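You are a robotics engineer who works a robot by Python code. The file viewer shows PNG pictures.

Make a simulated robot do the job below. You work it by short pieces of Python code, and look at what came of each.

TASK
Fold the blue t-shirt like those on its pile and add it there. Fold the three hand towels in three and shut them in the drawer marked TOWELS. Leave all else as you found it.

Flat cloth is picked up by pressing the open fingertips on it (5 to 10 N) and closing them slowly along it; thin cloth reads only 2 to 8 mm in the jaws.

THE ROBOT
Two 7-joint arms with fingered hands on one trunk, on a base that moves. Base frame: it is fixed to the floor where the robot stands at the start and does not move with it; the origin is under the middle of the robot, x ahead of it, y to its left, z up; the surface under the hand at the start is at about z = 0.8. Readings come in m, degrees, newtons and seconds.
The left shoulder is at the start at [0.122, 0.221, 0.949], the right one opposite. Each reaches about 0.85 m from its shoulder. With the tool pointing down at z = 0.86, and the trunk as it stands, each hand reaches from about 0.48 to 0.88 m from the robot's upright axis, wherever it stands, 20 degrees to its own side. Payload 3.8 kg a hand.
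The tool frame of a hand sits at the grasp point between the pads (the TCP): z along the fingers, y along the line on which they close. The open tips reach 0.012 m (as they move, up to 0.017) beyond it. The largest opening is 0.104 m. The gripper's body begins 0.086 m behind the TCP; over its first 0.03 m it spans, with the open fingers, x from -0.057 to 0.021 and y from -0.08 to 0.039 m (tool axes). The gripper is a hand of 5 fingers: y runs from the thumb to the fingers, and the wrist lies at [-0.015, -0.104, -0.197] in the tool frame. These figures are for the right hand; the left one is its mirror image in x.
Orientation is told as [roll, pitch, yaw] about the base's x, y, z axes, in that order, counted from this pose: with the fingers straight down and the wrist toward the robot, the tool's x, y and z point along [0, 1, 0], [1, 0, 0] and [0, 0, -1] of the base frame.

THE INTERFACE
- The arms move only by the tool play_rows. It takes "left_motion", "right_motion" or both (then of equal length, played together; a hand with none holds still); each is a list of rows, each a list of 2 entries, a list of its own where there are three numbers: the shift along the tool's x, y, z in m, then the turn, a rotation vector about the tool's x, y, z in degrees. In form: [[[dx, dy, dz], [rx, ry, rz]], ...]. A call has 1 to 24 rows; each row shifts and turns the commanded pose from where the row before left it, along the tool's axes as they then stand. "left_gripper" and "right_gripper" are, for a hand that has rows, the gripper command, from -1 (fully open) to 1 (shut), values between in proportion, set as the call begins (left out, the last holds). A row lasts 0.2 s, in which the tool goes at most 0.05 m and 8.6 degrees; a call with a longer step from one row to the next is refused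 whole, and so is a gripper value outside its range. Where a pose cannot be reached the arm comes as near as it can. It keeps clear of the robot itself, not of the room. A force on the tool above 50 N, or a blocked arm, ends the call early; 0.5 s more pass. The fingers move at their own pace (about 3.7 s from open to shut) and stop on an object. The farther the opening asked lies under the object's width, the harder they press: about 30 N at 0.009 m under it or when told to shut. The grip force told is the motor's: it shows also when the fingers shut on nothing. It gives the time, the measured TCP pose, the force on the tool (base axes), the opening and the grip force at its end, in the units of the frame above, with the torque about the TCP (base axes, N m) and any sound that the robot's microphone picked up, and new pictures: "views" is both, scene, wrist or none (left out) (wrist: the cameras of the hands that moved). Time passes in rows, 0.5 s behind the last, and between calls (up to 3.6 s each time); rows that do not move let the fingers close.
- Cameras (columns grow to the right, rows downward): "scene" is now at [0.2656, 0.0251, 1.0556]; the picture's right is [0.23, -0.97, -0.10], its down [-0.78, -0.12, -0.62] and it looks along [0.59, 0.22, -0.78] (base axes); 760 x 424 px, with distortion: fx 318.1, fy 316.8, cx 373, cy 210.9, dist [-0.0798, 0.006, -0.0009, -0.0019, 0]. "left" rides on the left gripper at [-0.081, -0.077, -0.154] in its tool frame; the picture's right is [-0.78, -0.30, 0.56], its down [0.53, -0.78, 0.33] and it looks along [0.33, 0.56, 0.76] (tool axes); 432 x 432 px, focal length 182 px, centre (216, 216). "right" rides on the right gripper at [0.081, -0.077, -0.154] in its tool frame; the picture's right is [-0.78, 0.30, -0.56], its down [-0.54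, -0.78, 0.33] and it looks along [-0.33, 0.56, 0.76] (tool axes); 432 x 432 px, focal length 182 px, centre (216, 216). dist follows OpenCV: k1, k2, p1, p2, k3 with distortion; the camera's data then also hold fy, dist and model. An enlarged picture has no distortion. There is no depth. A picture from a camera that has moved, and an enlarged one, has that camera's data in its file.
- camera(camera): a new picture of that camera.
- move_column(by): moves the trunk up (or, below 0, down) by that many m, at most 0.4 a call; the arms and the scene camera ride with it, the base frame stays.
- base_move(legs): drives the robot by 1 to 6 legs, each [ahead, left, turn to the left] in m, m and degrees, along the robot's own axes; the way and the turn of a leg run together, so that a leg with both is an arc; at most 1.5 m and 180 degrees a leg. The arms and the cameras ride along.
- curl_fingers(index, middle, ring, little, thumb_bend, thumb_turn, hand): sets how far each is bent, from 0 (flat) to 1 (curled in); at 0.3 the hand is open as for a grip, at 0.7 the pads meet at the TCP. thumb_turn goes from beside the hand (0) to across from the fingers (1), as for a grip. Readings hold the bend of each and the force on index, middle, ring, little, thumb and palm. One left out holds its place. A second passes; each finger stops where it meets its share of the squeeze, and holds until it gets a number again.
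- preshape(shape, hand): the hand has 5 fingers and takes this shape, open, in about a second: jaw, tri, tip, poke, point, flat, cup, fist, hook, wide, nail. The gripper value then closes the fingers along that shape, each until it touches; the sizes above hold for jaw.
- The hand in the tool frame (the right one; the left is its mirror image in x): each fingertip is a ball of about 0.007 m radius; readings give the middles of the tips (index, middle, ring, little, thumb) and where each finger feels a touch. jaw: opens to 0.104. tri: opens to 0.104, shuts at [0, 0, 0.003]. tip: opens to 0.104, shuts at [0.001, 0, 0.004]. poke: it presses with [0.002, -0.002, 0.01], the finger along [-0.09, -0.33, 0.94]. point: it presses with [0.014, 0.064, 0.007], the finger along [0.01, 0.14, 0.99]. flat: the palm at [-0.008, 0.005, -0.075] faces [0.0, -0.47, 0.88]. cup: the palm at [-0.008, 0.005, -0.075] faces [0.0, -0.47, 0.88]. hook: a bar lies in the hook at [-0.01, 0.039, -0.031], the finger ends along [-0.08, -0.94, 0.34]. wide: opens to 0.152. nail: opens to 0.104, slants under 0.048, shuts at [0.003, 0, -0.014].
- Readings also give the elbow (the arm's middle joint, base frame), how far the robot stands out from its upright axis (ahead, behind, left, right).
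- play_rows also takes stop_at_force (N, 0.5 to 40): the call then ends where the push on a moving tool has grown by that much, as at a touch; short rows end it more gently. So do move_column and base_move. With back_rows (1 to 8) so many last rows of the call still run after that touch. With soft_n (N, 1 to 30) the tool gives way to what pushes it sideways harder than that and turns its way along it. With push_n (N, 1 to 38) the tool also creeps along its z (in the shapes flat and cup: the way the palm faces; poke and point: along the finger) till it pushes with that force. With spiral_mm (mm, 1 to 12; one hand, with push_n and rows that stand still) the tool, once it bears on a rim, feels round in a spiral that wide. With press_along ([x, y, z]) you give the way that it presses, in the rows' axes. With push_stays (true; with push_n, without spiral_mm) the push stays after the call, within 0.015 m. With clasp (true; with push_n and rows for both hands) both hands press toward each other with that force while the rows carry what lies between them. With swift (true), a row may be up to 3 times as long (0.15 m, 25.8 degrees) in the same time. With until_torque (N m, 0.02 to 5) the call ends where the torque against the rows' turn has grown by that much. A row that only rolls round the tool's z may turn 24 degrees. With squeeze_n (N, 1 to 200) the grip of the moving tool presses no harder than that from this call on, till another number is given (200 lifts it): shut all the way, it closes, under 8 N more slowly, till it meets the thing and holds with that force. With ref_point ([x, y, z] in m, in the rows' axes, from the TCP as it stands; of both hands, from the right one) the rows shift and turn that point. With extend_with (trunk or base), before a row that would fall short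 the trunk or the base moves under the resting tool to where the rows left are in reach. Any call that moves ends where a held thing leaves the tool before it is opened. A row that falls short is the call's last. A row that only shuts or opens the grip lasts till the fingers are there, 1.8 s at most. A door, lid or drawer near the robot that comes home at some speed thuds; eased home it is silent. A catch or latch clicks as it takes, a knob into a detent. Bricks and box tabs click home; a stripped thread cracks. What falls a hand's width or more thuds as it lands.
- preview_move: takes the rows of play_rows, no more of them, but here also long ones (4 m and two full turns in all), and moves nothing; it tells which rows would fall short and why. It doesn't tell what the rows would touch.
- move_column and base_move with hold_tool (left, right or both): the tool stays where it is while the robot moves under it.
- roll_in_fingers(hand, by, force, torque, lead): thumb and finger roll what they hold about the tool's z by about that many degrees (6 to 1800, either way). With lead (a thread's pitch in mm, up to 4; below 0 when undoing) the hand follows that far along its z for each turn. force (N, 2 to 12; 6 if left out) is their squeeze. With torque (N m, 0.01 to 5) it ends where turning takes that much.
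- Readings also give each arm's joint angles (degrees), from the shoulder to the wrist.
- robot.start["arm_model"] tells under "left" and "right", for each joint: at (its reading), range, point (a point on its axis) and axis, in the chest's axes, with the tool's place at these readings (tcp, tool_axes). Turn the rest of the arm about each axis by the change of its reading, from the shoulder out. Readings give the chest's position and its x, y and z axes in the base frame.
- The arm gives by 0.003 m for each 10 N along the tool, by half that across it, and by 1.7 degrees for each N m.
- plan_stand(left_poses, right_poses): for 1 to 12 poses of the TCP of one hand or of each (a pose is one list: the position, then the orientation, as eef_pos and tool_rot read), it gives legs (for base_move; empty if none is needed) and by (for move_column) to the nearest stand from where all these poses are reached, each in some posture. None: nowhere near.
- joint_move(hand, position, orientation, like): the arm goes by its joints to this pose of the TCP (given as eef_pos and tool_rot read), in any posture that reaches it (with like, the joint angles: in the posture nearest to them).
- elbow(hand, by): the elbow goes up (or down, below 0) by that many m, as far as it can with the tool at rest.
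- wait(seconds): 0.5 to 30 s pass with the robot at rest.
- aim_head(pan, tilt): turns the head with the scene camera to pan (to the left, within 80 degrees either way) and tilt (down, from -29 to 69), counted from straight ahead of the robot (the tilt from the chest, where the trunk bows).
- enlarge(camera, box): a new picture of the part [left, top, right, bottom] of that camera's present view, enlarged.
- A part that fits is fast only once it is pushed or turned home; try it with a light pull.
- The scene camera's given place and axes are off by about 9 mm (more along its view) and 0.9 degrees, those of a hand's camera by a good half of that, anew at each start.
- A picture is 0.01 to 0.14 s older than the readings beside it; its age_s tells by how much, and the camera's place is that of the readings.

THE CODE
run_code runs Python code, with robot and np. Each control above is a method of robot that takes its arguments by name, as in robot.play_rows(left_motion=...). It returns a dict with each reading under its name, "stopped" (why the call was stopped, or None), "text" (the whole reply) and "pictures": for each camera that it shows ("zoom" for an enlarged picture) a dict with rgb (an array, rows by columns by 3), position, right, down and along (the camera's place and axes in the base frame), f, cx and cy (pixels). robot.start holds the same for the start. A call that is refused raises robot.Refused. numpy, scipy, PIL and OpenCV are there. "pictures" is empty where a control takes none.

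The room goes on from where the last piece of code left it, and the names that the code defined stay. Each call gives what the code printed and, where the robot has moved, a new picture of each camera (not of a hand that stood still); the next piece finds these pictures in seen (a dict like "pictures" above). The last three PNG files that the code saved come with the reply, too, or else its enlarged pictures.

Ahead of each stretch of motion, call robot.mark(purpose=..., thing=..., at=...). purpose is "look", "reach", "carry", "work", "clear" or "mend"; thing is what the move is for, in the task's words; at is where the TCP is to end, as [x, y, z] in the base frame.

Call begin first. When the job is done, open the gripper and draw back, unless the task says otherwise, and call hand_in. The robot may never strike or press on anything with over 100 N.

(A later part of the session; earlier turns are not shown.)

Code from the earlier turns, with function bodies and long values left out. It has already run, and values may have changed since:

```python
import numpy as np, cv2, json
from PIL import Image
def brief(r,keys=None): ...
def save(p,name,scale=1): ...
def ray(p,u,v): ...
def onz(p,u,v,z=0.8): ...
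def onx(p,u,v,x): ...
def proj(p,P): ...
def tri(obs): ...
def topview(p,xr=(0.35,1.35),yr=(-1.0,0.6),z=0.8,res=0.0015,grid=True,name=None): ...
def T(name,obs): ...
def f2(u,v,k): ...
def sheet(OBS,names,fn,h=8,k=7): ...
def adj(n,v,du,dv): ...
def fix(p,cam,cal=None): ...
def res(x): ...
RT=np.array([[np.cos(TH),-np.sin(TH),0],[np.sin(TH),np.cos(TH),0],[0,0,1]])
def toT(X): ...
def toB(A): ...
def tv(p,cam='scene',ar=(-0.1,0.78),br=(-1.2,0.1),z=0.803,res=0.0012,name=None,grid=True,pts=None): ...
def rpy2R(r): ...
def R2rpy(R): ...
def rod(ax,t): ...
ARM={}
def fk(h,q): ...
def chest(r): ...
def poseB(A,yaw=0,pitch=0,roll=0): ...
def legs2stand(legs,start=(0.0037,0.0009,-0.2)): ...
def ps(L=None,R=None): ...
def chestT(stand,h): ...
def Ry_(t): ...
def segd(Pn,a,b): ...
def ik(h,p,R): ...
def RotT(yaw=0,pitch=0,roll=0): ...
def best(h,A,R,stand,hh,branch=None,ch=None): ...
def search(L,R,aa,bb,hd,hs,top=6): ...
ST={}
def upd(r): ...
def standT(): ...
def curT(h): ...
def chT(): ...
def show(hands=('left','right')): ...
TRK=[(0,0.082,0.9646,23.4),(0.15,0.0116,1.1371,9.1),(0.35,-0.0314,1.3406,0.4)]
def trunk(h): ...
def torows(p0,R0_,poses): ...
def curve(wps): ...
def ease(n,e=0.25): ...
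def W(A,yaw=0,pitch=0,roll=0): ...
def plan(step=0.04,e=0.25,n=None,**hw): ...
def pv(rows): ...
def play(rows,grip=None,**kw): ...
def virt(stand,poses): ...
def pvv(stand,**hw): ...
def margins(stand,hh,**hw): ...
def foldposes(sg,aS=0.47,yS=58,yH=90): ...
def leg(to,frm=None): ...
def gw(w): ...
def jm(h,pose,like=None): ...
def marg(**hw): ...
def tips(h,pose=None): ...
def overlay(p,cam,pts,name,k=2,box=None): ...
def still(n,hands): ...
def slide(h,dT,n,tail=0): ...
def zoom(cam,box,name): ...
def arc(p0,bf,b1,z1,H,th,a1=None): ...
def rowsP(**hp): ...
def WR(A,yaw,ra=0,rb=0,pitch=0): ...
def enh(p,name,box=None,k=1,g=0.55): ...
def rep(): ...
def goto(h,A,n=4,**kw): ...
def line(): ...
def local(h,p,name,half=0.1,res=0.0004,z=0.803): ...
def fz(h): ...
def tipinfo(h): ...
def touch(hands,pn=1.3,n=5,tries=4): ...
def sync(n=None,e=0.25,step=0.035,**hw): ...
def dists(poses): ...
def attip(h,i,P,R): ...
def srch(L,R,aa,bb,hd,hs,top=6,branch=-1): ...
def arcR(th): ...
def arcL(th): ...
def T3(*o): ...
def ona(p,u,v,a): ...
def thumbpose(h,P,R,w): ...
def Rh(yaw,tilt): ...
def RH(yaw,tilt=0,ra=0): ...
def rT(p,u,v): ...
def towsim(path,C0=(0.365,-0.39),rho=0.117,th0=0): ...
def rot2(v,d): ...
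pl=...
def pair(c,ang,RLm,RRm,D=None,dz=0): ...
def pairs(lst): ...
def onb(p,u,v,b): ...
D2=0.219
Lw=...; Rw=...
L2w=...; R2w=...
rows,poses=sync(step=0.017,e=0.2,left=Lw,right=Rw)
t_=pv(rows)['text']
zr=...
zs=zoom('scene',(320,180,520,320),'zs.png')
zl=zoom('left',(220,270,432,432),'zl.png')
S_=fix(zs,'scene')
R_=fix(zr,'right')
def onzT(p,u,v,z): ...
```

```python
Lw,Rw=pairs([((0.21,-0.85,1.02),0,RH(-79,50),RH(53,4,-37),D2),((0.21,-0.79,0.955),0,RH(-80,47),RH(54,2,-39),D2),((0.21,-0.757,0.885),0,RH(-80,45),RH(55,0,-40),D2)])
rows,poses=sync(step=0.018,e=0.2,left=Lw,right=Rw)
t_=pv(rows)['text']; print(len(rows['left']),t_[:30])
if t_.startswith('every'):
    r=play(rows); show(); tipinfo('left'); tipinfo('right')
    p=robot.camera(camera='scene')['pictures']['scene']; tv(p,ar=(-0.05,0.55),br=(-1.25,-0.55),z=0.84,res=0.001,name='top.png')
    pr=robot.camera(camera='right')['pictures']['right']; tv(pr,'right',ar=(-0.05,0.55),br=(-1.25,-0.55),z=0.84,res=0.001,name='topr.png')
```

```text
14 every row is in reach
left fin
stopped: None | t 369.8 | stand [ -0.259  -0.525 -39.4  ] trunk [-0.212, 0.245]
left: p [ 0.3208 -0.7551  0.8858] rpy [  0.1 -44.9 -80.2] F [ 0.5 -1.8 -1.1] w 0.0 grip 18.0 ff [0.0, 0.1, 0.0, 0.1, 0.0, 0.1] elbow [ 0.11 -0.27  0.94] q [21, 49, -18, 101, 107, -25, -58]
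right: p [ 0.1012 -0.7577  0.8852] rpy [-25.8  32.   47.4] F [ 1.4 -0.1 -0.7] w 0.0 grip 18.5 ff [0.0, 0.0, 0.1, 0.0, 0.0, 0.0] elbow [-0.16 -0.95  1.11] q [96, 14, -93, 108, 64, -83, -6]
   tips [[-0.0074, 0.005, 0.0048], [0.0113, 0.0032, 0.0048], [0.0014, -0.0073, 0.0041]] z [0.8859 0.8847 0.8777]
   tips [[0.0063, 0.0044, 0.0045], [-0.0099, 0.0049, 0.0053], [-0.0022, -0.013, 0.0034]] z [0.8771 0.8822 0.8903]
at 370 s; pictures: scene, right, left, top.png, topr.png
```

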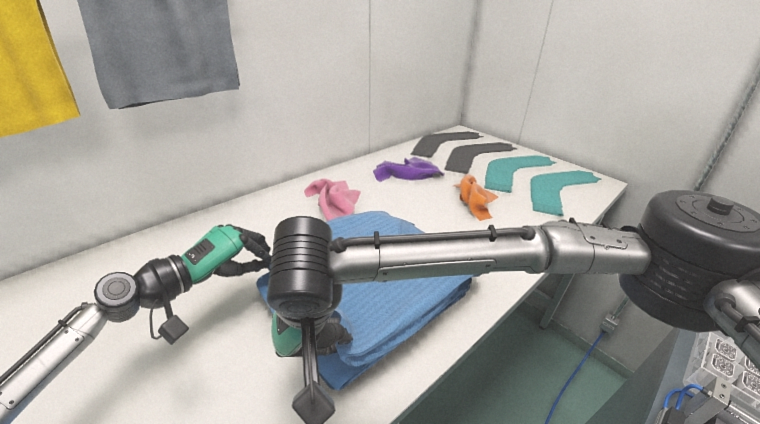

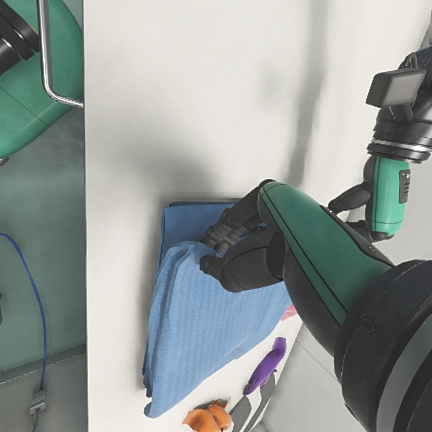

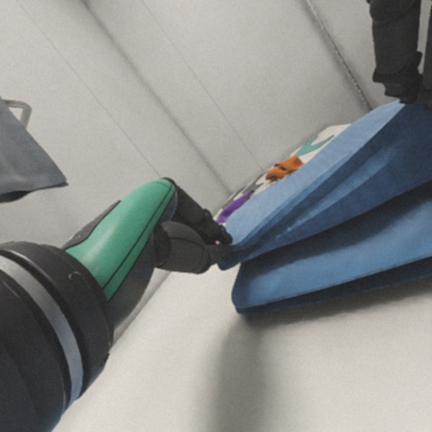

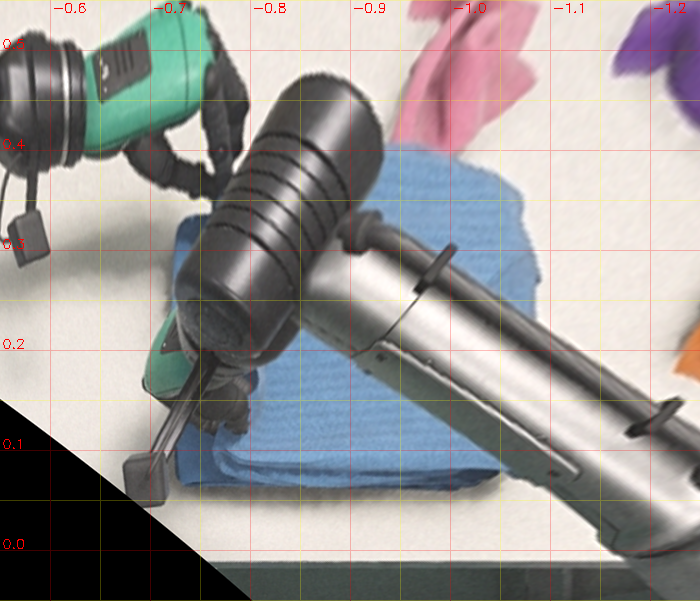

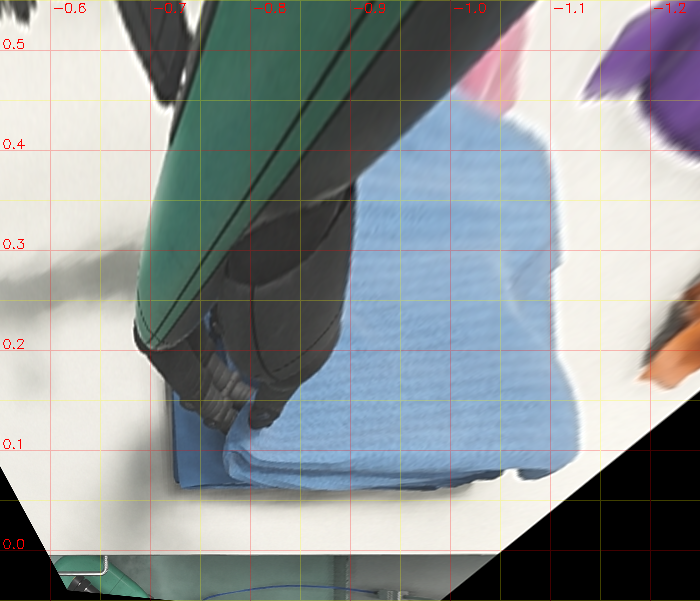

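```python
Lw=[((0.319,-0.738,0.858),RH(-80,47))]; Rw=[((0.100,-0.745,0.858),RH(55,0,-42))]
rows,poses=sync(step=0.012,e=0.3,left=Lw,right=Rw)
r=play(rows); show()
pL,RL=curT('left'); pR,RR=curT('right')
pr=robot.camera(camera='right')['pictures']['right']; tv(pr,'right',ar=(-0.05,0.55),br=(-1.25,-0.55),z=0.845,res=0.001,name='topr.png')
```

```text
stopped: None | t 371.0 | stand [ -0.259  -0.525 -39.4  ] trunk [-0.212, 0.245]
left: p [ 0.3192 -0.7384  0.8585] rpy [  0.  -47.1 -80.1] F [ 1.1 -2.   0.1] w 0.0 grip 17.6 ff [0.1, 0.0, 0.0, 0.0, 0.1, 0.1] elbow [ 0.09 -0.27  0.92] q [14, 43, -12, 98, 115, -28, -72]
right: p [ 0.0997 -0.7441  0.8586] rpy [-27.3  33.1  46.8] F [ 1.7 -0.3  1.4] w 0.0 grip 18.5 ff [0.0, 0.1, 0.1, 0.0, 0.0, 0.0] elbow [-0.15 -0.94  1.1 ] q [94, 11, -96, 107, 60, -82, -3]
at 371 s; pictures: scene, right, left, topr.png
```

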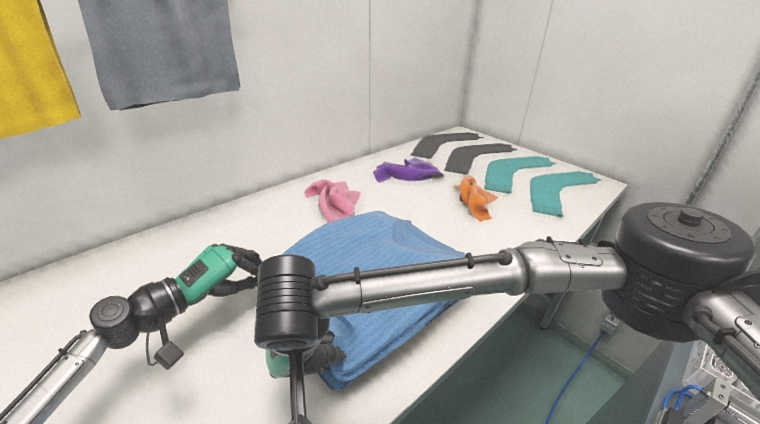

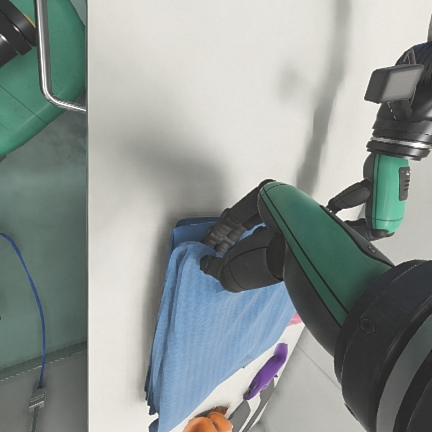

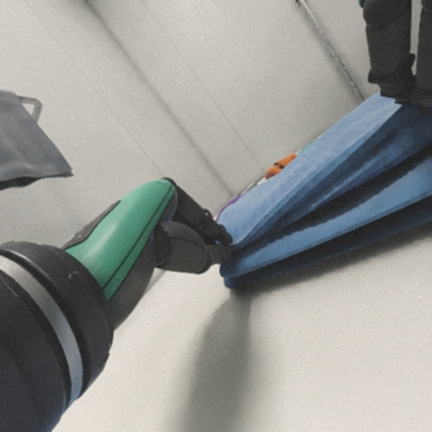

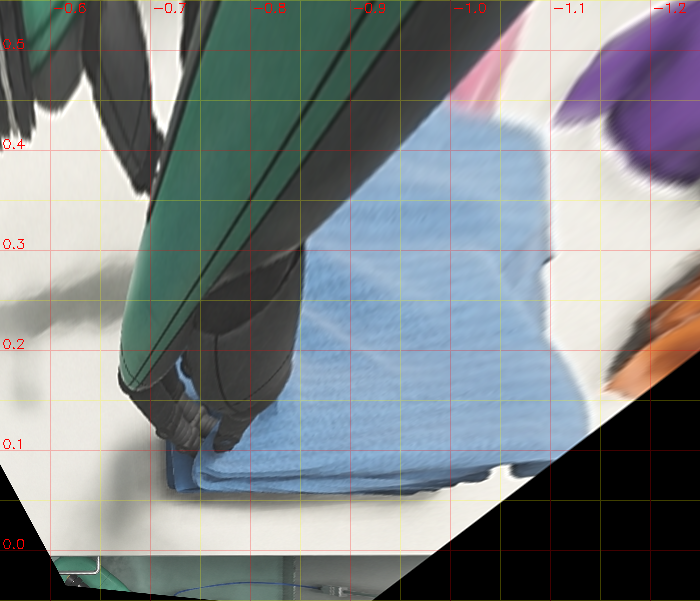

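```python
WL=((0.29,-0.60,0.99),RH(-70,25)); WRr=((0.03,-0.92,1.02),RH(10,15))
robot.mark(purpose='clear',thing='blue t-shirt',at=list(toB(WRr[0])))
fl=[(pL+np.array([0,b_,z_]),RL) for b_,z_ in((0,0.003),(0.001,0.006),(0.004,0.008),(0.011,0.009),(0.021,0.010),(0.034,0.013))]
fr_=[(pR+np.array([0,b_,z_]),RR) for b_,z_ in((0,0.004),(0.001,0.008),(0.004,0.010),(0.011,0.011),(0.022,0.012),(0.036,0.015))]
cl,Ll=curve([fl[-1],(pL+[-0.003,0.07,0.04],RH(-78,42)),WL])
cr,Lr=curve([fr_[-1],(pR+[-0.005,0.05,0.06],RH(50,2,-35)),((0.06,-0.78,0.99),RH(32,8,-15)),WRr])
n=14
PL=fl+[cl(t) for t in ease(n,0.2)]; PR=fr_+[cr(t) for t in ease(n,0.2)]
rows=rowsP(left=PL,right=PR)
mx=max(np.linalg.norm(r_[1]) for h in rows for r_ in rows[h]); ms=max(np.linalg.norm(r_[0]) for h in rows for r_ in rows[h]); print(len(PL),mx,ms)
marg(left=PL[::2],right=PR[::2])
t_=pv(rows)['text']; print(t_[:200])
if t_.startswith('every') and mx<8.55 and ms<0.05:
    r=play(rows,grip={'left':gw(0.03),'right':gw(0.034)}); show()
    p=robot.camera(camera='scene')['pictures']['scene']; tv(p,ar=(-0.05,0.55),br=(-1.25,-0.55),z=0.85,res=0.001,name='top.png')
    zs=zoom('scene',(235,195,505,405),'zs.png')
```

```text
20 5.7891817211070515 0.02991619293961048
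left [(29, 0.45), (30, 0.45), (30, 0.44), (31, 0.43), (37, 0.42), (45, 0.4), (40, 0.38), (34, 0.36), (28, 0.34), (24, 0.33)]
right [(34, 0.42), (33, 0.42), (31, 0.42), (29, 0.42), (26, 0.4), (22, 0.37), (25, 0.34), (23, 0.32), (22, 0.32), (26, 0.33)]
every row is in reach
left fingertips at the last pose, as now bent (base frame): [[0.781, -0.347, 0.988], [0.795, -0.337, 0.987], [0.808, -0.324, 0.991], [0.818, -0.314, 1.003], [0.782, -0.334, 0.984
stopped: None | t 375.8 | stand [ -0.259  -0.525 -39.4  ] trunk [-0.212, 0.245]
left: p [ 0.2896 -0.6002  0.9904] rpy [  0.1 -24.8 -69.9] F [ 0.9 -0.5 -0.6] w 0.0302 grip 0.0 ff [0.0, 0.0, 0.0, 0.1, 0.1, 0.0] elbow [ 0.08 -0.15  1.07] q [-34, 72, 48, 129, 89, -40, -8]
right: p [ 0.0291 -0.9207  1.0199] rpy [  0.  -15.2   9.7] F [-0.1 -0.2 -0.1] w 0.0357 grip 0.1 ff [0.0, 0.0, 0.0, 0.0, 0.1, 0.0] elbow [-0.43 -1.01  1.1 ] q [78, 70, -58, 126, 86, -52, 7]
at 376 s; pictures: scene, right, left, top.png, zs.png
```

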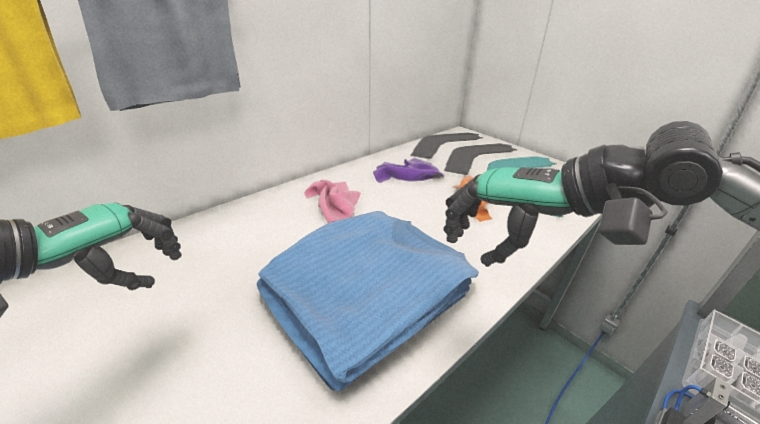

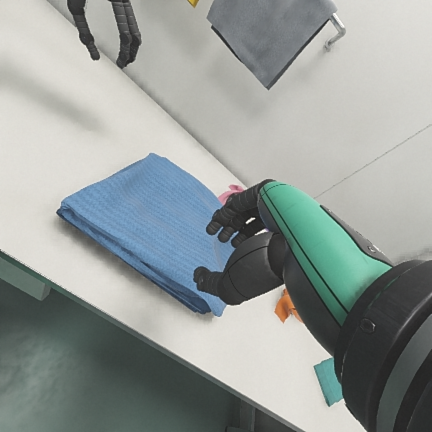

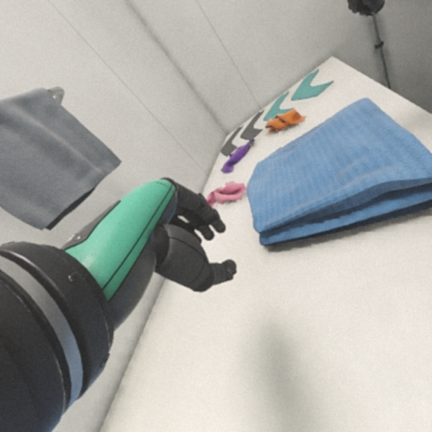

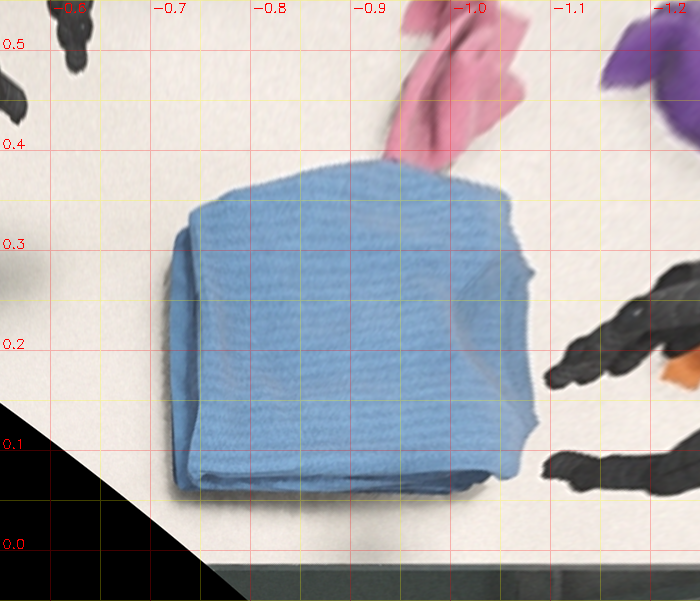

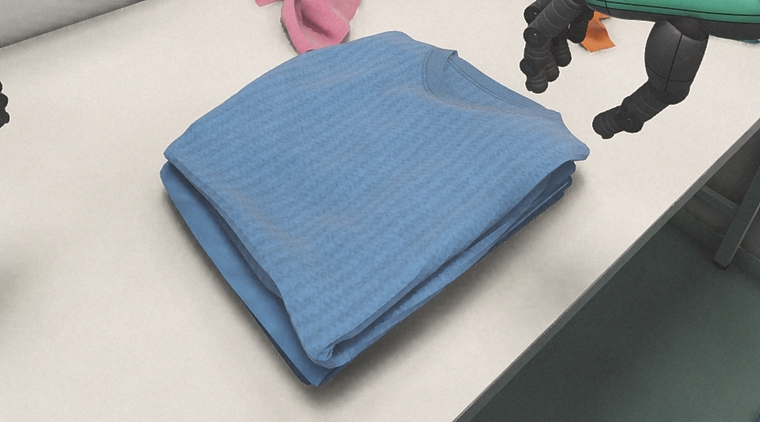

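```python
zl=zoom('left',(235,85,432,282),'zl.png'); zr=zoom('right',(45,135,240,330),'zr.png')
S_=fix(zs,'scene');R_=fix(zr,'right');L_=fix(zl,'left')
```

```text
at 376 s; pictures: zl.png, zr.png
```

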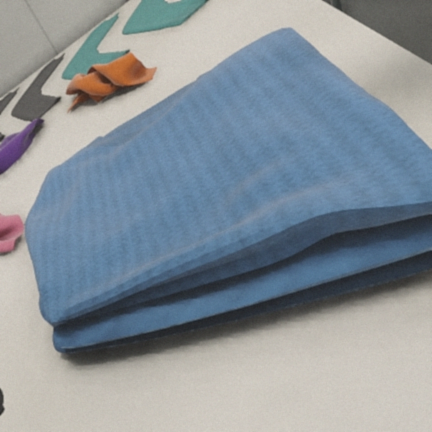

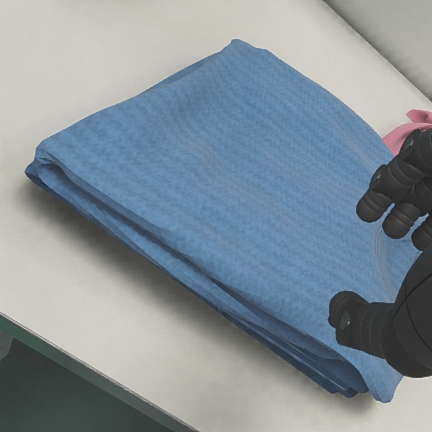

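```python
def match(pa,ptsA,pb,polyB):
    B=np.concatenate([np.linspace(polyB[i],polyB[i+1],25) for i in range(len(polyB)-1)])
    for uv in ptsA:
        res=[(sum(tri([(pa,*uv),(pb,*q)])[1]),q) for q in B]; e,q=min(res,key=lambda x:x[0])
        print(uv,np.round(q),T3((pa,*uv),(pb,*q)))
match(L_,[(52,322),(40,298),(31,255),(25,225),(36,198),(48,172)],S_,[(164,153),(195,122),(240,90),(280,65),(320,49),(360,40),(398,31)])
print('fold near',T3((S_,313,357),(R_,36,150)),'fold far',T3((S_,164,153),(R_,235,39),(L_,52,322)),'near shoulder',T3((S_,589,155),(R_,386,402),(L_,288,28)))
```

```text
(52, 322) [169. 148.] (array([ 0.3507, -0.7492,  0.8382]), [0.0002, 0.0002])
(40, 298) [195. 122.] (array([ 0.3665, -0.7852,  0.8414]), [0.0001, 0.0001])
(31, 255) [255.  81.] (array([ 0.3915, -0.8711,  0.8385]), [0.0, 0.0])
(25, 225) [320.  49.] (array([ 0.4332, -0.9893,  0.811 ]), [0.0033, 0.0033])
(36, 198) [320.  49.] (array([ 0.3748, -0.9512,  0.8615]), [0.0039, 0.0039])
(48, 172) [320.  49.] (array([ 0.3307, -0.9225,  0.8986]), [0.0037, 0.0037])
fold near (array([ 0.0709, -0.736 ,  0.856 ]), [0.0043, 0.0043]) fold far (array([ 0.3361, -0.735 ,  0.8492]), [0.0044, 0.0067, 0.0054]) near shoulder (array([ 0.0756, -1.073 ,  0.8383]), [0.0015, 0.0037, 0.005])
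at 376 s; pictures: none, as the robot has not moved
```

```python
gL=zoom('left',(0,75,135,240),'gL.png'); gR=zoom('right',(195,0,360,110),'gR.png')
r=upd(robot.aim_head(pan=35,tilt=-3)); pt=r['pictures']['scene']
```

```text
at 377 s; pictures: scene, gL.png, gR.png
```

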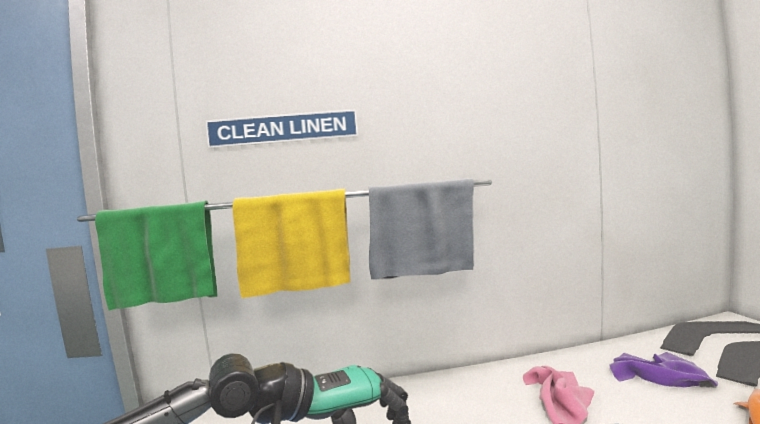

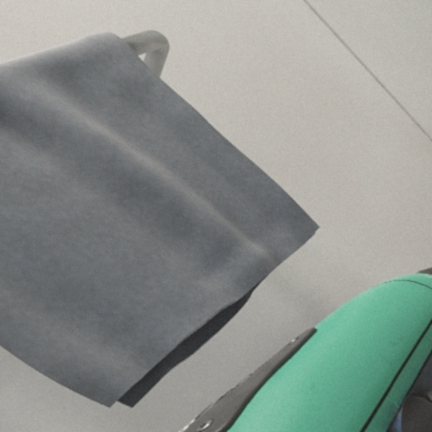

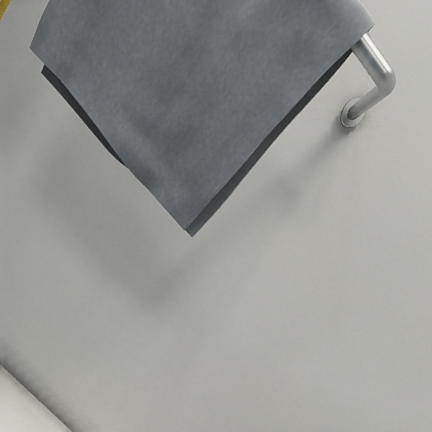

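```python
gS=zoom('scene',(330,170,510,295),'gS.png'); yS=zoom('scene',(200,180,380,310),'yS.png'); nS=zoom('scene',(70,190,250,320),'nS.png')
```

```text
at 377 s; pictures: gS.png, yS.png, nS.png
```

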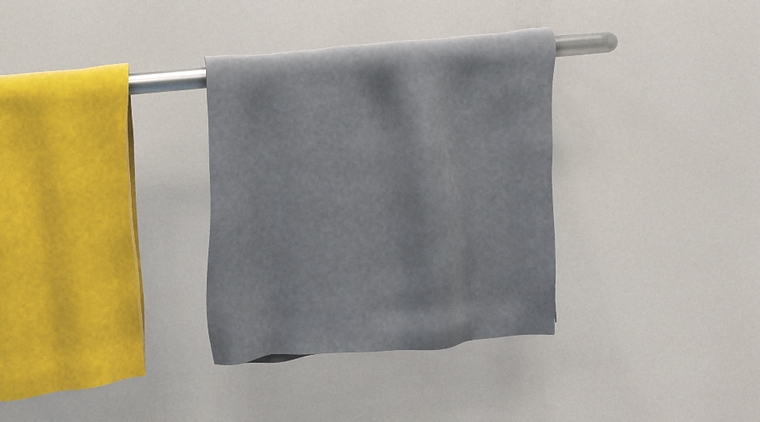

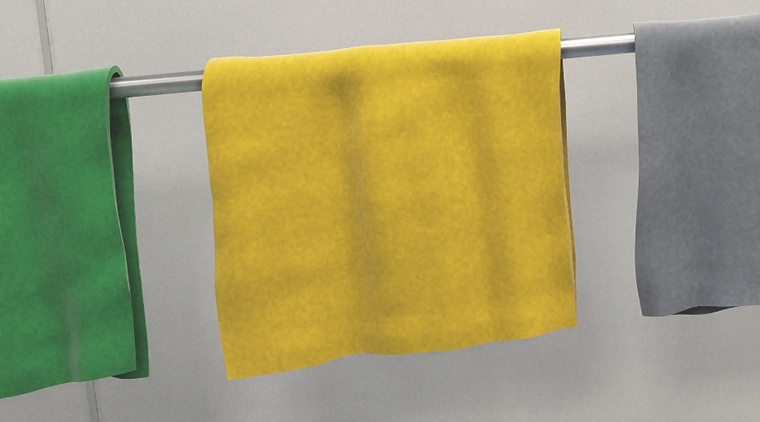

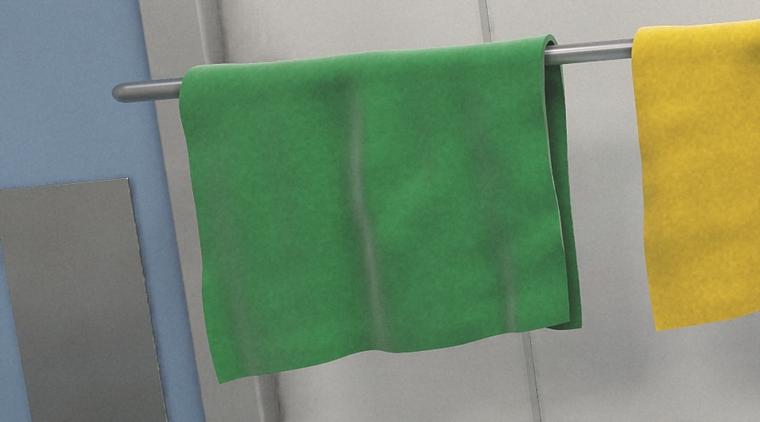

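```python
S_=fix(gS,'scene');L_=fix(gL,'left');R_=fix(gR,'right')
print('front L',T3((S_,215,365),(L_,110,407),(R_,29,48)))
print('back L',T3((L_,132,407),(R_,41,71)))
print('front R',T3((S_,554,334),(L_,319,227),(R_,187,232)))
print('back R',T3((S_,556,322),(R_,192,237)),T3((S_,556,322),(R_,192,237),(L_,316,232)))
print('rail bend',T3((S_,610,41),(L_,160,40),(R_,388,85)))
print('top R',T3((S_,553,28),(L_,112,33)))
def Rp(yaw,tilt): return RH(yaw,tilt)
for tl in(75,95,110):
    for yl,yr in((-14,14),(-24,4)):
        L=[((0.545,-0.645,1.14),Rp(yl,tl)),((0.44,-0.645,1.30),Rp(yl,70))]; R=[((0.545,-0.83,1.14),Rp(yr,tl)),((0.44,-0.83,1.30),Rp(yr,70))]
        print(tl,yl,yr); srch(L,R,[-0.27],[-0.53],[-5,-10,-15,-20],[0.0,0.05,0.1,0.15],top=3,branch=None)
```

```text
front L (array([ 0.5765, -0.6138,  1.1275]), [0.0071, 0.0054, 0.0041])
back L (array([ 0.6009, -0.6229,  1.1204]), [0.0025, 0.0025])
front R (array([ 0.5855, -0.8512,  1.1239]), [0.007, 0.0062, 0.0024])
back R (array([ 0.5863, -0.859 ,  1.1259]), [0.0035, 0.0035]) (array([ 0.6051, -0.8601,  1.1246]), [0.0078, 0.0039, 0.0058])
rail bend (array([ 0.6009, -0.9084,  1.3204]), [0.0087, 0.0058, 0.0036])
top R (array([ 0.6022, -0.8745,  1.3346]), [0.0039, 0.0039])
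75 -14 14
   (42, -0.27, -0.53, -10, 0.05, [42, 42, 44, 59])
   (39, -0.27, -0.53, -15, 0.0, [47, 41, 39, 46])
   (37, -0.27, -0.53, -10, 0.0, [44, 37, 47, 49])
75 -24 4
   (46, -0.27, -0.53, -10, 0.05, [47, 46, 54, 58])
   (45, -0.27, -0.53, -15, 0.0, [46, 45, 46, 46])
   (43, -0.27, -0.53, -10, 0.1, [44, 50, 43, 64])
95 -14 14
   (37, -0.27, -0.53, -10, 0.0, [41, 37, 44, 49])
   (31, -0.27, -0.53, -5, 0.0, [31, 31, 44, 49])
   (27, -0.27, -0.53, -5, 0.05, [27, 36, 41, 61])
95 -24 4
   (40, -0.27, -0.53, -10, 0.0, [40, 40, 46, 49])
   (38, -0.27, -0.53, -15, 0.0, [42, 45, 38, 46])
   (36, -0.27, -0.53, -10, 0.05, [41, 46, 36, 58])
110 -14 14
   (17, -0.27, -0.53, -5, 0.0, [17, 31, 32, 49])
   (14, -0.27, -0.53, -10, 0.0, [34, 37, 14, 49])
110 -24 4
   (24, -0.27, -0.53, -10, 0.0, [37, 40, 24, 49])
   (18, -0.27, -0.53, -5, 0.0, [18, 35, 42, 49])
   (4, -0.27, -0.53, -15, 0.0, [42, 45, 4, 46])
at 377 s; pictures: none, as the robot has not moved
```

```python
def psP(L=None,R=None):
    kw={}
    f=lambda p_,R_:[float(v) for v in toB(p_)]+[float(v) for v in R2rpy(RT@R_)]
    if L: kw['left_poses']=[f(*p_) for p_ in L]
    if R: kw['right_poses']=[f(*p_) for p_ in R]
    r=robot.plan_stand(**kw); return (None if r['legs'] is None else (np.round(legs2stand(r['legs']),3),r['by']))
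for tl,w_ in((103,0.10),(110,0.07)):
    for yl,yr in((-14,14),(-24,4),(-30,0)):
        L=[thumbpose('left',(0.605,-0.642,1.13),RH(yl,tl),w_)]; R=[thumbpose('right',(0.575,-0.825,1.13),RH(yr,tl),w_)]
        print(tl,yl,yr); srch(L,R,[-0.26],[-0.53],[-5,-10,-15,-20],[-0.03,0.0,0.03],top=3,branch=None)
L=[thumbpose('left',(0.605,-0.642,1.13),RH(-24,103),0.1)]; R=[thumbpose('right',(0.575,-0.825,1.13),RH(4,103),0.1)]
print(psP(L,R))
```

```text
103 -14 14
   (29, -0.26, -0.53, -10, -0.03, [31, 29])
   (20, -0.26, -0.53, -10, 0.0, [23, 20])
   (10, -0.26, -0.53, -5, -0.03, [10, 37])
103 -24 4
   (31, -0.26, -0.53, -10, -0.03, [31, 37])
   (22, -0.26, -0.53, -10, 0.0, [22, 33])
   (22, -0.26, -0.53, -15, -0.03, [38, 22])
103 -30 0
   (28, -0.26, -0.53, -10, -0.03, [28, 38])
   (25, -0.26, -0.53, -15, -0.03, [38, 25])
   (19, -0.26, -0.53, -10, 0.0, [19, 36])
110 -14 14
   (20, -0.26, -0.53, -10, -0.03, [21, 20])
   (8, -0.26, -0.53, -10, 0.0, [10, 8])
   (1, -0.26, -0.53, -15, -0.03, [37, 1])
110 -24 4
   (21, -0.26, -0.53, -10, -0.03, [21, 32])
   (12, -0.26, -0.53, -15, -0.03, [38, 12])
   (9, -0.26, -0.53, -10, 0.0, [9, 20])
110 -30 0
   (18, -0.26, -0.53, -10, -0.03, [18, 35])
   (15, -0.26, -0.53, -15, -0.03, [38, 15])
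   (6, -0.26, -0.53, -10, 0.0, [6, 23])
(array([-0.358, -0.216, 19.6  ]), -0.2)
at 377 s; pictures: scene
```

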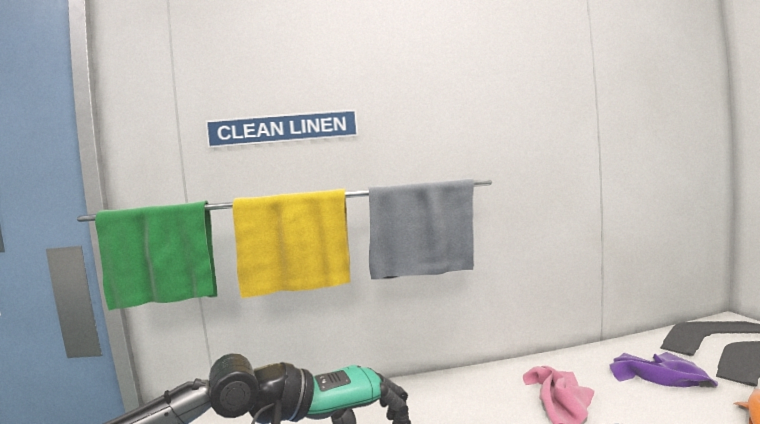

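```python
def psP(L=None,R=None):
    kw={}
    f=lambda p_,R_:[float(v) for v in toB(p_)]+[float(v) for v in R2rpy(RT@R_)]
    if L: kw['left_poses']=[f(*p_) for p_ in L]
    if R: kw['right_poses']=[f(*p_) for p_ in R]
    r=robot.plan_stand(**kw); return (None if r['legs'] is None else (np.round(legs2stand(r['legs'],ST['robot x, y, heading']),3),r['by'],r['legs']))
print(psP(L,R))
print(TRK)
for hh in(-0.06,-0.03,0): print(hh,trunk(hh))
```

```text
(array([-0.249, -0.63 , -9.4  ]), -0.2, [[0.075, -0.075, 0.0], [0.0, 0.0, 30.0]])
[(0, 0.082, 0.9646, 23.4), (0.15, 0.0116, 1.1371, 9.1), (0.35, -0.0314, 1.3406, 0.4)]
-0.06 (array([0.1193, 0.    , 0.8908]), np.float64(30.986000000000008))
-0.03 (array([0.1   , 0.    , 0.9281]), np.float64(27.059714285714293))
0 (array([0.082 , 0.    , 0.9646]), np.float64(23.400000000000006))
at 377 s; pictures: scene
```

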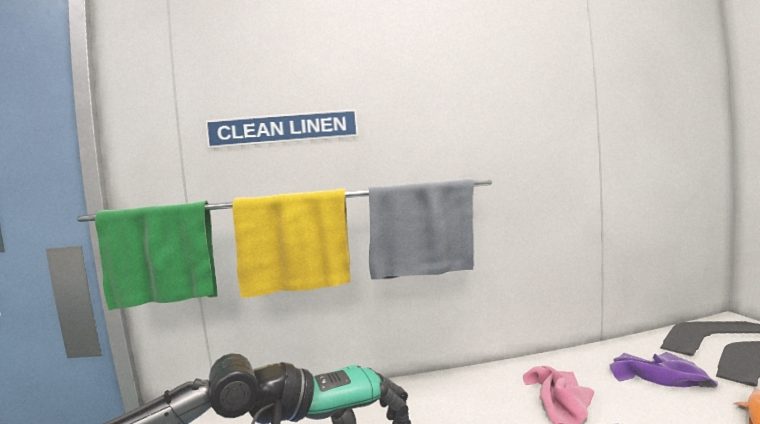

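```python
q=fix(pl,'left'); st=np.array([-0.259,-0.525,-39.4]); nrm=np.array([-np.sin(np.radians(st[2])),np.cos(np.radians(st[2])),0]); fw=np.array([nrm[1],-nrm[0],0])
c0,Rc0=chestT(st,0.15)
for nm,uv in(('plate front',(120,48)),('knee',(160,135))):
    o,d=rT(q,*uv); t=((np.r_[st[:2],0]-o)@nrm)/(d@nrm); X=o+d*t; loc=Rc0.T@(X-c0)
    print(nm,'ahead',round(float((X-np.r_[st[:2],0])@fw),3),'z',round(X[2],3),'in chest',np.round(loc,3))
    if nm[0]=='p':
        for uv2 in((70,58),(163,28)):
            o,d=rT(q,*uv2); Y=o+d*(X[2]-o[2])/d[2]; print('   corner',np.round(Rc0.T@(Y-c0),3))
        for hh in(0.03,0,-0.03):
            c1,Rc1=chestT((0,0,0),hh); print('   h',hh,np.round(c1+Rc1@loc,3))
Image.fromarray(cv2.resize(pl['rgb'][:200,:280],None,fx=3,fy=3)).save('x.png')
```

```text
plate front ahead 0.059 z 0.863 in chest [ 0.09  -0.    -0.263]
   corner [ 0.06  -0.247 -0.268]
   corner [ 0.085  0.119 -0.264]
   h 0.03 [ 0.06  -0.     0.722]
   h 0 [ 0.06  -0.     0.687]
   h -0.03 [ 0.061 -0.     0.653]
knee ahead 0.156 z 0.723 in chest [ 0.208 -0.    -0.386]
at 377 s; pictures: x.png
```

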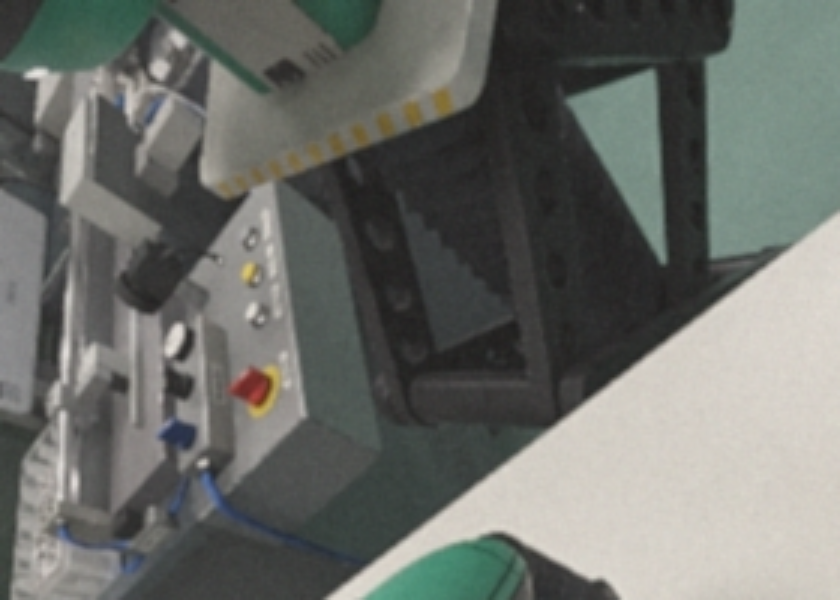

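```python
G1=(-0.259,-0.555,-8.5)
robot.mark(purpose='reach',thing='grey hand towel',at=list(toB([0.58,-0.642,1.17])))
r=upd(robot.base_move(legs=[leg(G1)])); print(r['stopped']); show()
Lw=[((0.36,-0.60,1.02),RH(-22,35))]; Rw=[((0.36,-0.83,1.03),RH(4,30))]
marg(left=Lw,right=Rw); margins(G1,-0.03,left=Lw,right=Rw)
rows,poses=sync(step=0.035,left=Lw,right=Rw)
t_=pv(rows)['text']; print(len(rows['left']),t_[:200])
if t_.startswith('every'):
    r=play(rows,grip={'left':gw(0.096),'right':gw(0.096)}); show()
    pr=robot.camera(camera='right')['pictures']['right']; tv(pr,'right',ar=(-0.05,0.55),br=(-1.25,-0.55),z=0.85,res=0.001,name='topr.png')
```

```text
None
stopped: None | t 379.4 | stand [-0.26  -0.557 -8.   ] trunk [-0.212, 0.244]
left: p [ 0.2486 -0.3375  0.9907] rpy [  0.1 -24.8 -39.1] F [ 0.7  0.3 -0.8] w 0.0302 grip 0.1 ff [0.1, 0.1, 0.0, 0.0, 0.0, 0.1] elbow [-0.17 -0.06  1.07] q [-34, 72, 48, 129, 89, -40, -9]
right: p [ 0.1894 -0.7459  1.0199] rpy [  0.  -15.2  40.6] F [-0.3 -0.1 -0.1] w 0.0357 grip 0.1 ff [0.0, 0.1, 0.1, 0.0, 0.0, 0.0] elbow [-0.16 -1.07  1.1 ] q [78, 70, -58, 126, 86, -52, 7]
left [(46, 0.39)]
right [(56, 0.42)]
left [(34, 0.38)]
right [(34, 0.41)]
9 every row is in reach
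left fingertips at the last pose, as now bent (base frame): [[0.871, -0.335, 1.029], [0.875, -0.319, 1.029], [0.876, -0.303, 1.033], [0.875, -0.287, 1.044], [0.836, -0.322, 1.004
stopped: None | t 381.8 | stand [-0.26  -0.557 -8.   ] trunk [-0.212, 0.244]
left: p [ 0.3598 -0.6007  1.0206] rpy [ -0.2 -35.1 -21.8] F [ 0.8  1.  -0.5] w 0.0953 grip 0.1 ff [0.0, 0.0, 0.0, 0.1, 0.0, 0.0] elbow [ 0.07 -0.22  1.23] q [-54, 142, 59, 113, 21, -50, 102]
right: p [ 0.3591 -0.8299  1.0299] rpy [  0.1 -30.    4. ] F [-0.2 -0.3  0.4] w 0.0958 grip 0.1 ff [0.1, 0.0, 0.1, 0.0, 0.0, 0.0] elbow [-0.1  -1.03  1.07] q [75, 55, -58, 107, 38, -50, 45]
at 382 s; pictures: scene, right, left, topr.png
```

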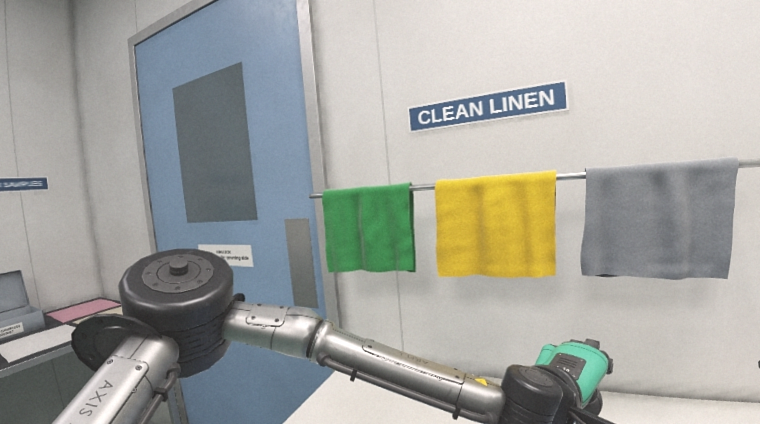

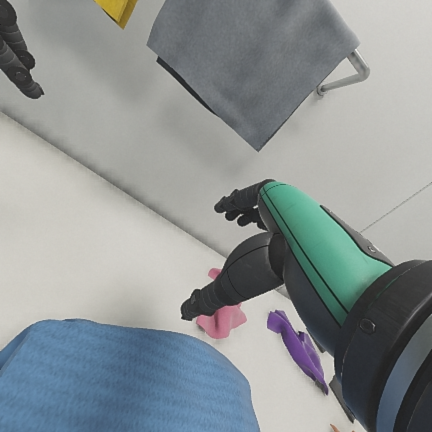

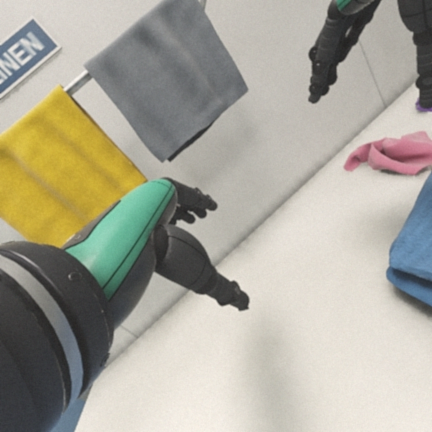

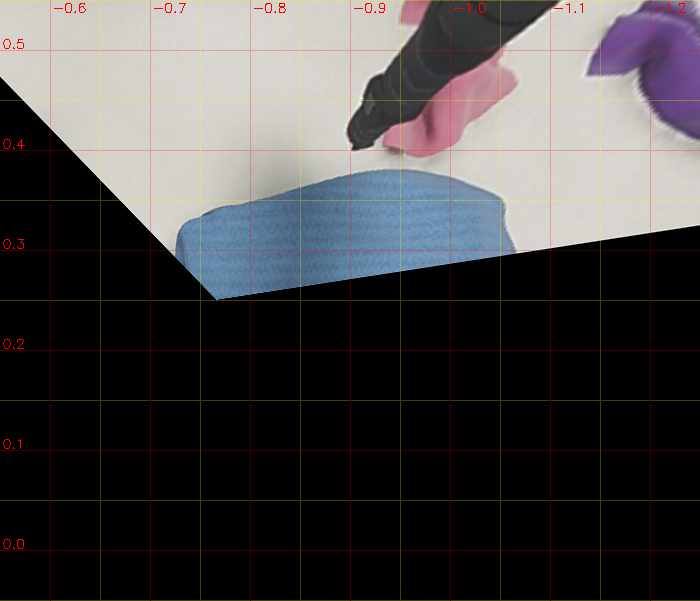

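```python
print(ARM['left']['rng'].tolist())
r=upd(robot.move_column(by=-0.18,hold_tool='both')); print(r['stopped']); show()
r=upd(robot.aim_head(pan=-3,tilt=-25))
TT=104; wT=0.096
PLpre=thumbpose('left',(0.535,-0.642,1.092),RH(-22,TT),wT); PRpre=thumbpose('right',(0.50,-0.826,1.092),RH(4,TT),wT)
rows,poses=sync(step=0.035,left=[PLpre],right=[PRpre]); print(len(rows['left']))
print(pv(rows)['text']); marg(left=poses['left'][::2],right=poses['right'][::2])
print(best('left',*PLpre,None,None,ch=chT()),best('left',*PLpre,None,None,branch=-1,ch=chT()))
```

```text
[[-66.0, 170.0], [-23.0, 147.0], [-147.0, 147.0], [2.0, 144.0], [-164.0, 164.0], [-115.0, 115.0], [-172.0, 172.0]]
None
stopped: None | t 385.2 | stand [-0.26  -0.557 -8.   ] trunk [-0.032, 0.424]
left: p [ 0.3598 -0.6003  1.0215] rpy [ -0.2 -35.2 -22.1] F [ 0.8  1.  -0.6] w 0.0953 grip 0.0 ff [0.0, 0.0, 0.1, 0.0, 0.0, 0.0] elbow [ 0.09 -0.2   1.08] q [-15, 135, 75, 117, 63, -58, 74]
right: p [ 0.3593 -0.8298  1.0304] rpy [ -0.  -30.1   3.8] F [-0.  -0.2  0.1] w 0.0958 grip 0.0 ff [0.0, 0.0, 0.1, 0.1, 0.0, 0.1] elbow [ 0.01 -1.04  0.92] q [113, 50, -43, 109, 58, -80, 36]
11
left hand would fall short: row 10, 11 (row 10: joint 2 at its end (1 is at the shoulder); short by 0.014 m and 5.0 degrees; another posture of the arm reaches the last pose; with extend_with the robot looks for a place from which the rows are in reach)
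left fingertips at the last pose, as now bent (base frame): [[1.006, -0.336, 1.199], [1.01, -0.319, 1.199], [1.009, -0.303, 1.198], [0.995, -0.284, 1.192], [1.033, -0.335, 1.091]]
right fingertips at the last pose, as now bent (base frame): [[1.004, -0.523, 1.199], [1.008, -0.539, 1.199], [1.008, -0.556, 1.199], [0.996, -0.575, 1.194], [1.031, -0.522, 1.091]]
left [(35, 0.38), (38, 0.38), (37, 0.39), (37, 0.43), (38, 0.48), (38, 0.51)]
right [(37, 0.41), (36, 0.39), (34, 0.39), (33, 0.42), (35, 0.46), (30, 0.49)]
(np.float64(37.795671882785086), (array([132.,  27., -98.,  80., -50., -59., 134.]), array([ 0.1831, -0.2905,  0.982 ])), np.float64(0.5143415295581318)) (np.float64(37.795671882785086), (array([132.,  27., -98.,  80., -50., -59., 134.]), array([ 0.1831, -0.2905,  0.982 ])), np.float64(0.5143415295581318))
at 387 s; pictures: scene
```

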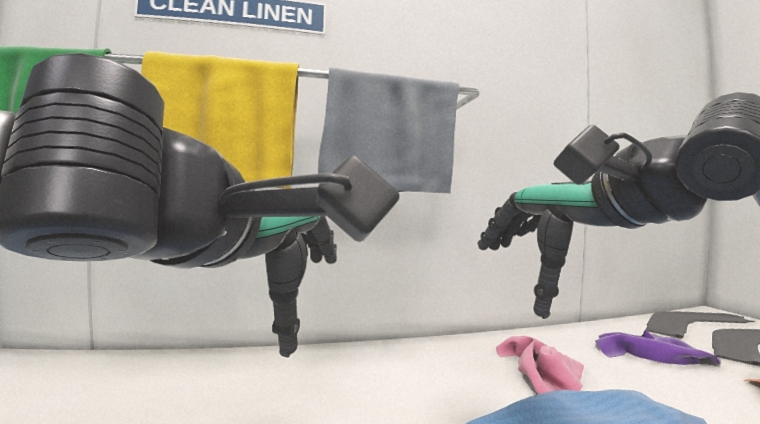

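```python
def fam(h,p,R,ch=None,step=3):
    c,Rc=ch or chT(); q,E,Wr,d=ik(h,Rc.T@(np.array(p)-c),Rc.T@R); Ew=E@Rc.T+c
    rng=ARM[h]['rng']; m=np.minimum(q-rng[:,0],rng[:,1]-q).min(1)
    k=[i for i in range(len(q)) if m[i]>0 and q[i,5]<0]
    for i in k[::step]: print(np.round(q[i]).astype(int),np.round(Ew[i],2),round(m[i]))
fam('left',*curT('left'),step=1); print(); fam('left',*PLpre,step=2)
```

```text
[  84  -22   -9  117  -10 -104   -3] [ 0.13 -0.51  0.8 ] 1
[  85  -18  -10  117   -7 -105    0] [ 0.14 -0.49  0.8 ] 5
[  86  -15  -12  117   -4 -105    3] [ 0.15 -0.48  0.8 ] 8
[  87  -11  -13  117   -1 -105    7] [ 0.15 -0.46  0.8 ] 10
[  87   -8  -15  117    3 -105   10] [ 0.16 -0.44  0.8 ] 10
[  88   -4  -17  117    6 -105   13] [ 0.17 -0.43  0.8 ] 10
[  90   -1  -19  117    9 -104   17] [ 0.17 -0.41  0.81] 11
[  91    2  -20  117   12 -104   20] [ 0.18 -0.4   0.81] 11
[  92    6  -22  117   15 -103   23] [ 0.18 -0.38  0.82] 12
[  93    9  -24  117   18 -102   26] [ 0.19 -0.37  0.83] 13
[  95   12  -26  117   21 -101   29] [ 0.19 -0.35  0.83] 14
[  97   15  -29  117   24 -100   32] [ 0.19 -0.34  0.84] 15
[ 99  18 -31 117  27 -98  35] [ 0.19 -0.32  0.85] 17
[101  21 -33 117  30 -97  38] [ 0.19 -0.31  0.86] 18
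[103  24 -36 117  33 -95  41] [ 0.19 -0.3   0.87] 20
[105  27 -39 117  35 -93  44] [ 0.19 -0.28  0.88] 22
[108  30 -42 117  38 -91  46] [ 0.19 -0.27  0.9 ] 24
[111  32 -45 117  40 -89  49] [ 0.18 -0.26  0.91] 26
[114  35 -49 117  42 -87  51] [ 0.18 -0.25  0.92] 27
[117  37 -53 117  45 -85  53] [ 0.17 -0.24  0.94] 27
[121  39 -57 117  47 -83  56] [ 0.17 -0.23  0.95] 27
[125  41 -61 117  49 -80  58] [ 0.16 -0.22  0.96] 27
[129  43 -66 117  51 -78  60] [ 0.15 -0.22  0.98] 27
[134  44 -71 117  53 -75  62] [ 0.15 -0.21  0.99] 27
[139  45 -76 117  54 -73  64] [ 0.14 -0.21  1.01] 27
[144  46 -81 117  56 -70  66] [ 0.13 -0.2   1.02] 26
[149  46 -87 117  58 -67  68] [ 0.12 -0.2   1.04] 21
[154  46 -92 117  60 -65  70] [ 0.11 -0.2   1.05] 16
[159  46 -98 117  61 -62  71] [ 0.1  -0.2   1.06] 11
[ 164   45 -103  117   63  -59   73] [ 0.09 -0.2   1.08] 6
[ 169   44 -108  117   64  -56   75] [ 0.08 -0.2   1.09] 1
[-63 143 127 117  45 -85  53] [ 0.17 -0.24  0.94] 3
[-59 141 123 117  47 -83  56] [ 0.17 -0.23  0.95] 6
[-55 139 119 117  49 -80  58] [ 0.16 -0.22  0.96] 8
[-51 137 114 117  51 -78  60] [ 0.15 -0.22  0.98] 10
[-46 136 109 117  53 -75  62] [ 0.15 -0.21  0.99] 11
[-41 135 104 117  54 -73  64] [ 0.14 -0.21  1.01] 12
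[-36 134  99 117  56 -70  66] [ 0.13 -0.2   1.02] 13
[-31 134  93 117  58 -67  68] [ 0.12 -0.2   1.04] 13
[-26 134  88 117  60 -65  70] [ 0.11 -0.2   1.05] 13
[-21 134  82 117  61 -62  71] [ 0.1  -0.2   1.06] 13
[-16 135  77 117  63 -59  73] [ 0.09 -0.2   1.08] 12
[-11 136  72 117  64 -56  75] [ 0.08 -0.2   1.09] 11
[ -7 137  67 117  65 -53  77] [ 0.07 -0.2   1.1 ] 10
[ -2 139  62 117  67 -50  78] [ 0.06 -0.21  1.12] 8
[  2 141  57 117  68 -47  80] [ 0.05 -0.21  1.13] 6
[  5 143  53 117  69 -44  82] [ 0.03 -0.22  1.14] 4
[  9 145  49 117  71 -41  83] [ 0.02 -0.22  1.15] 2

[  82  -18   -3   80  134   -6 -142] [ 0.13 -0.48  0.78] 5
[  83  -10  -11   80 -142   -6  144] [ 0.15 -0.45  0.78] 13
[  84   -4  -17   80 -113  -10  122] [ 0.16 -0.43  0.78] 19
[  86    1  -23   80 -100  -14  115] [ 0.17 -0.41  0.79] 24
[ 88   5 -29  80 -92 -19 113] [ 0.17 -0.38  0.8 ] 28
[ 91  10 -35  80 -86 -24 113] [ 0.18 -0.37  0.81] 33
[ 95  14 -42  80 -81 -29 114] [ 0.19 -0.35  0.83] 37
[ 99  18 -49  80 -76 -33 116] [ 0.19 -0.33  0.85] 41
[103  21 -56  80 -72 -38 119] [ 0.19 -0.32  0.87] 44
[108  24 -64  80 -67 -43 121] [ 0.19 -0.31  0.89] 47
[114  26 -72  80 -63 -47 124] [ 0.19 -0.3   0.91] 48
[120  27 -81  80 -59 -51 127] [ 0.19 -0.29  0.93] 45
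[126  28 -90  80 -54 -55 131] [ 0.19 -0.29  0.96] 41
[132  27 -98  80 -50 -59 134] [ 0.18 -0.29  0.98] 38
[ 138   26 -107   80  -45  -63  138] [ 0.18 -0.29  1.01] 32
[ 143   24 -115   80  -41  -66  142] [ 0.17 -0.3   1.03] 27
[ 148   22 -123   80  -36  -69  146] [ 0.16 -0.31  1.05] 22
[ 153   18 -131   80  -31  -72  150] [ 0.15 -0.32  1.07] 16
[ 157   15 -138   80  -26  -74  155] [ 0.14 -0.34  1.08] 9
[ 160   11 -144   80  -21  -76  159] [ 0.13 -0.36  1.1 ] 3
at 387 s; pictures: none, as the robot has not moved
```

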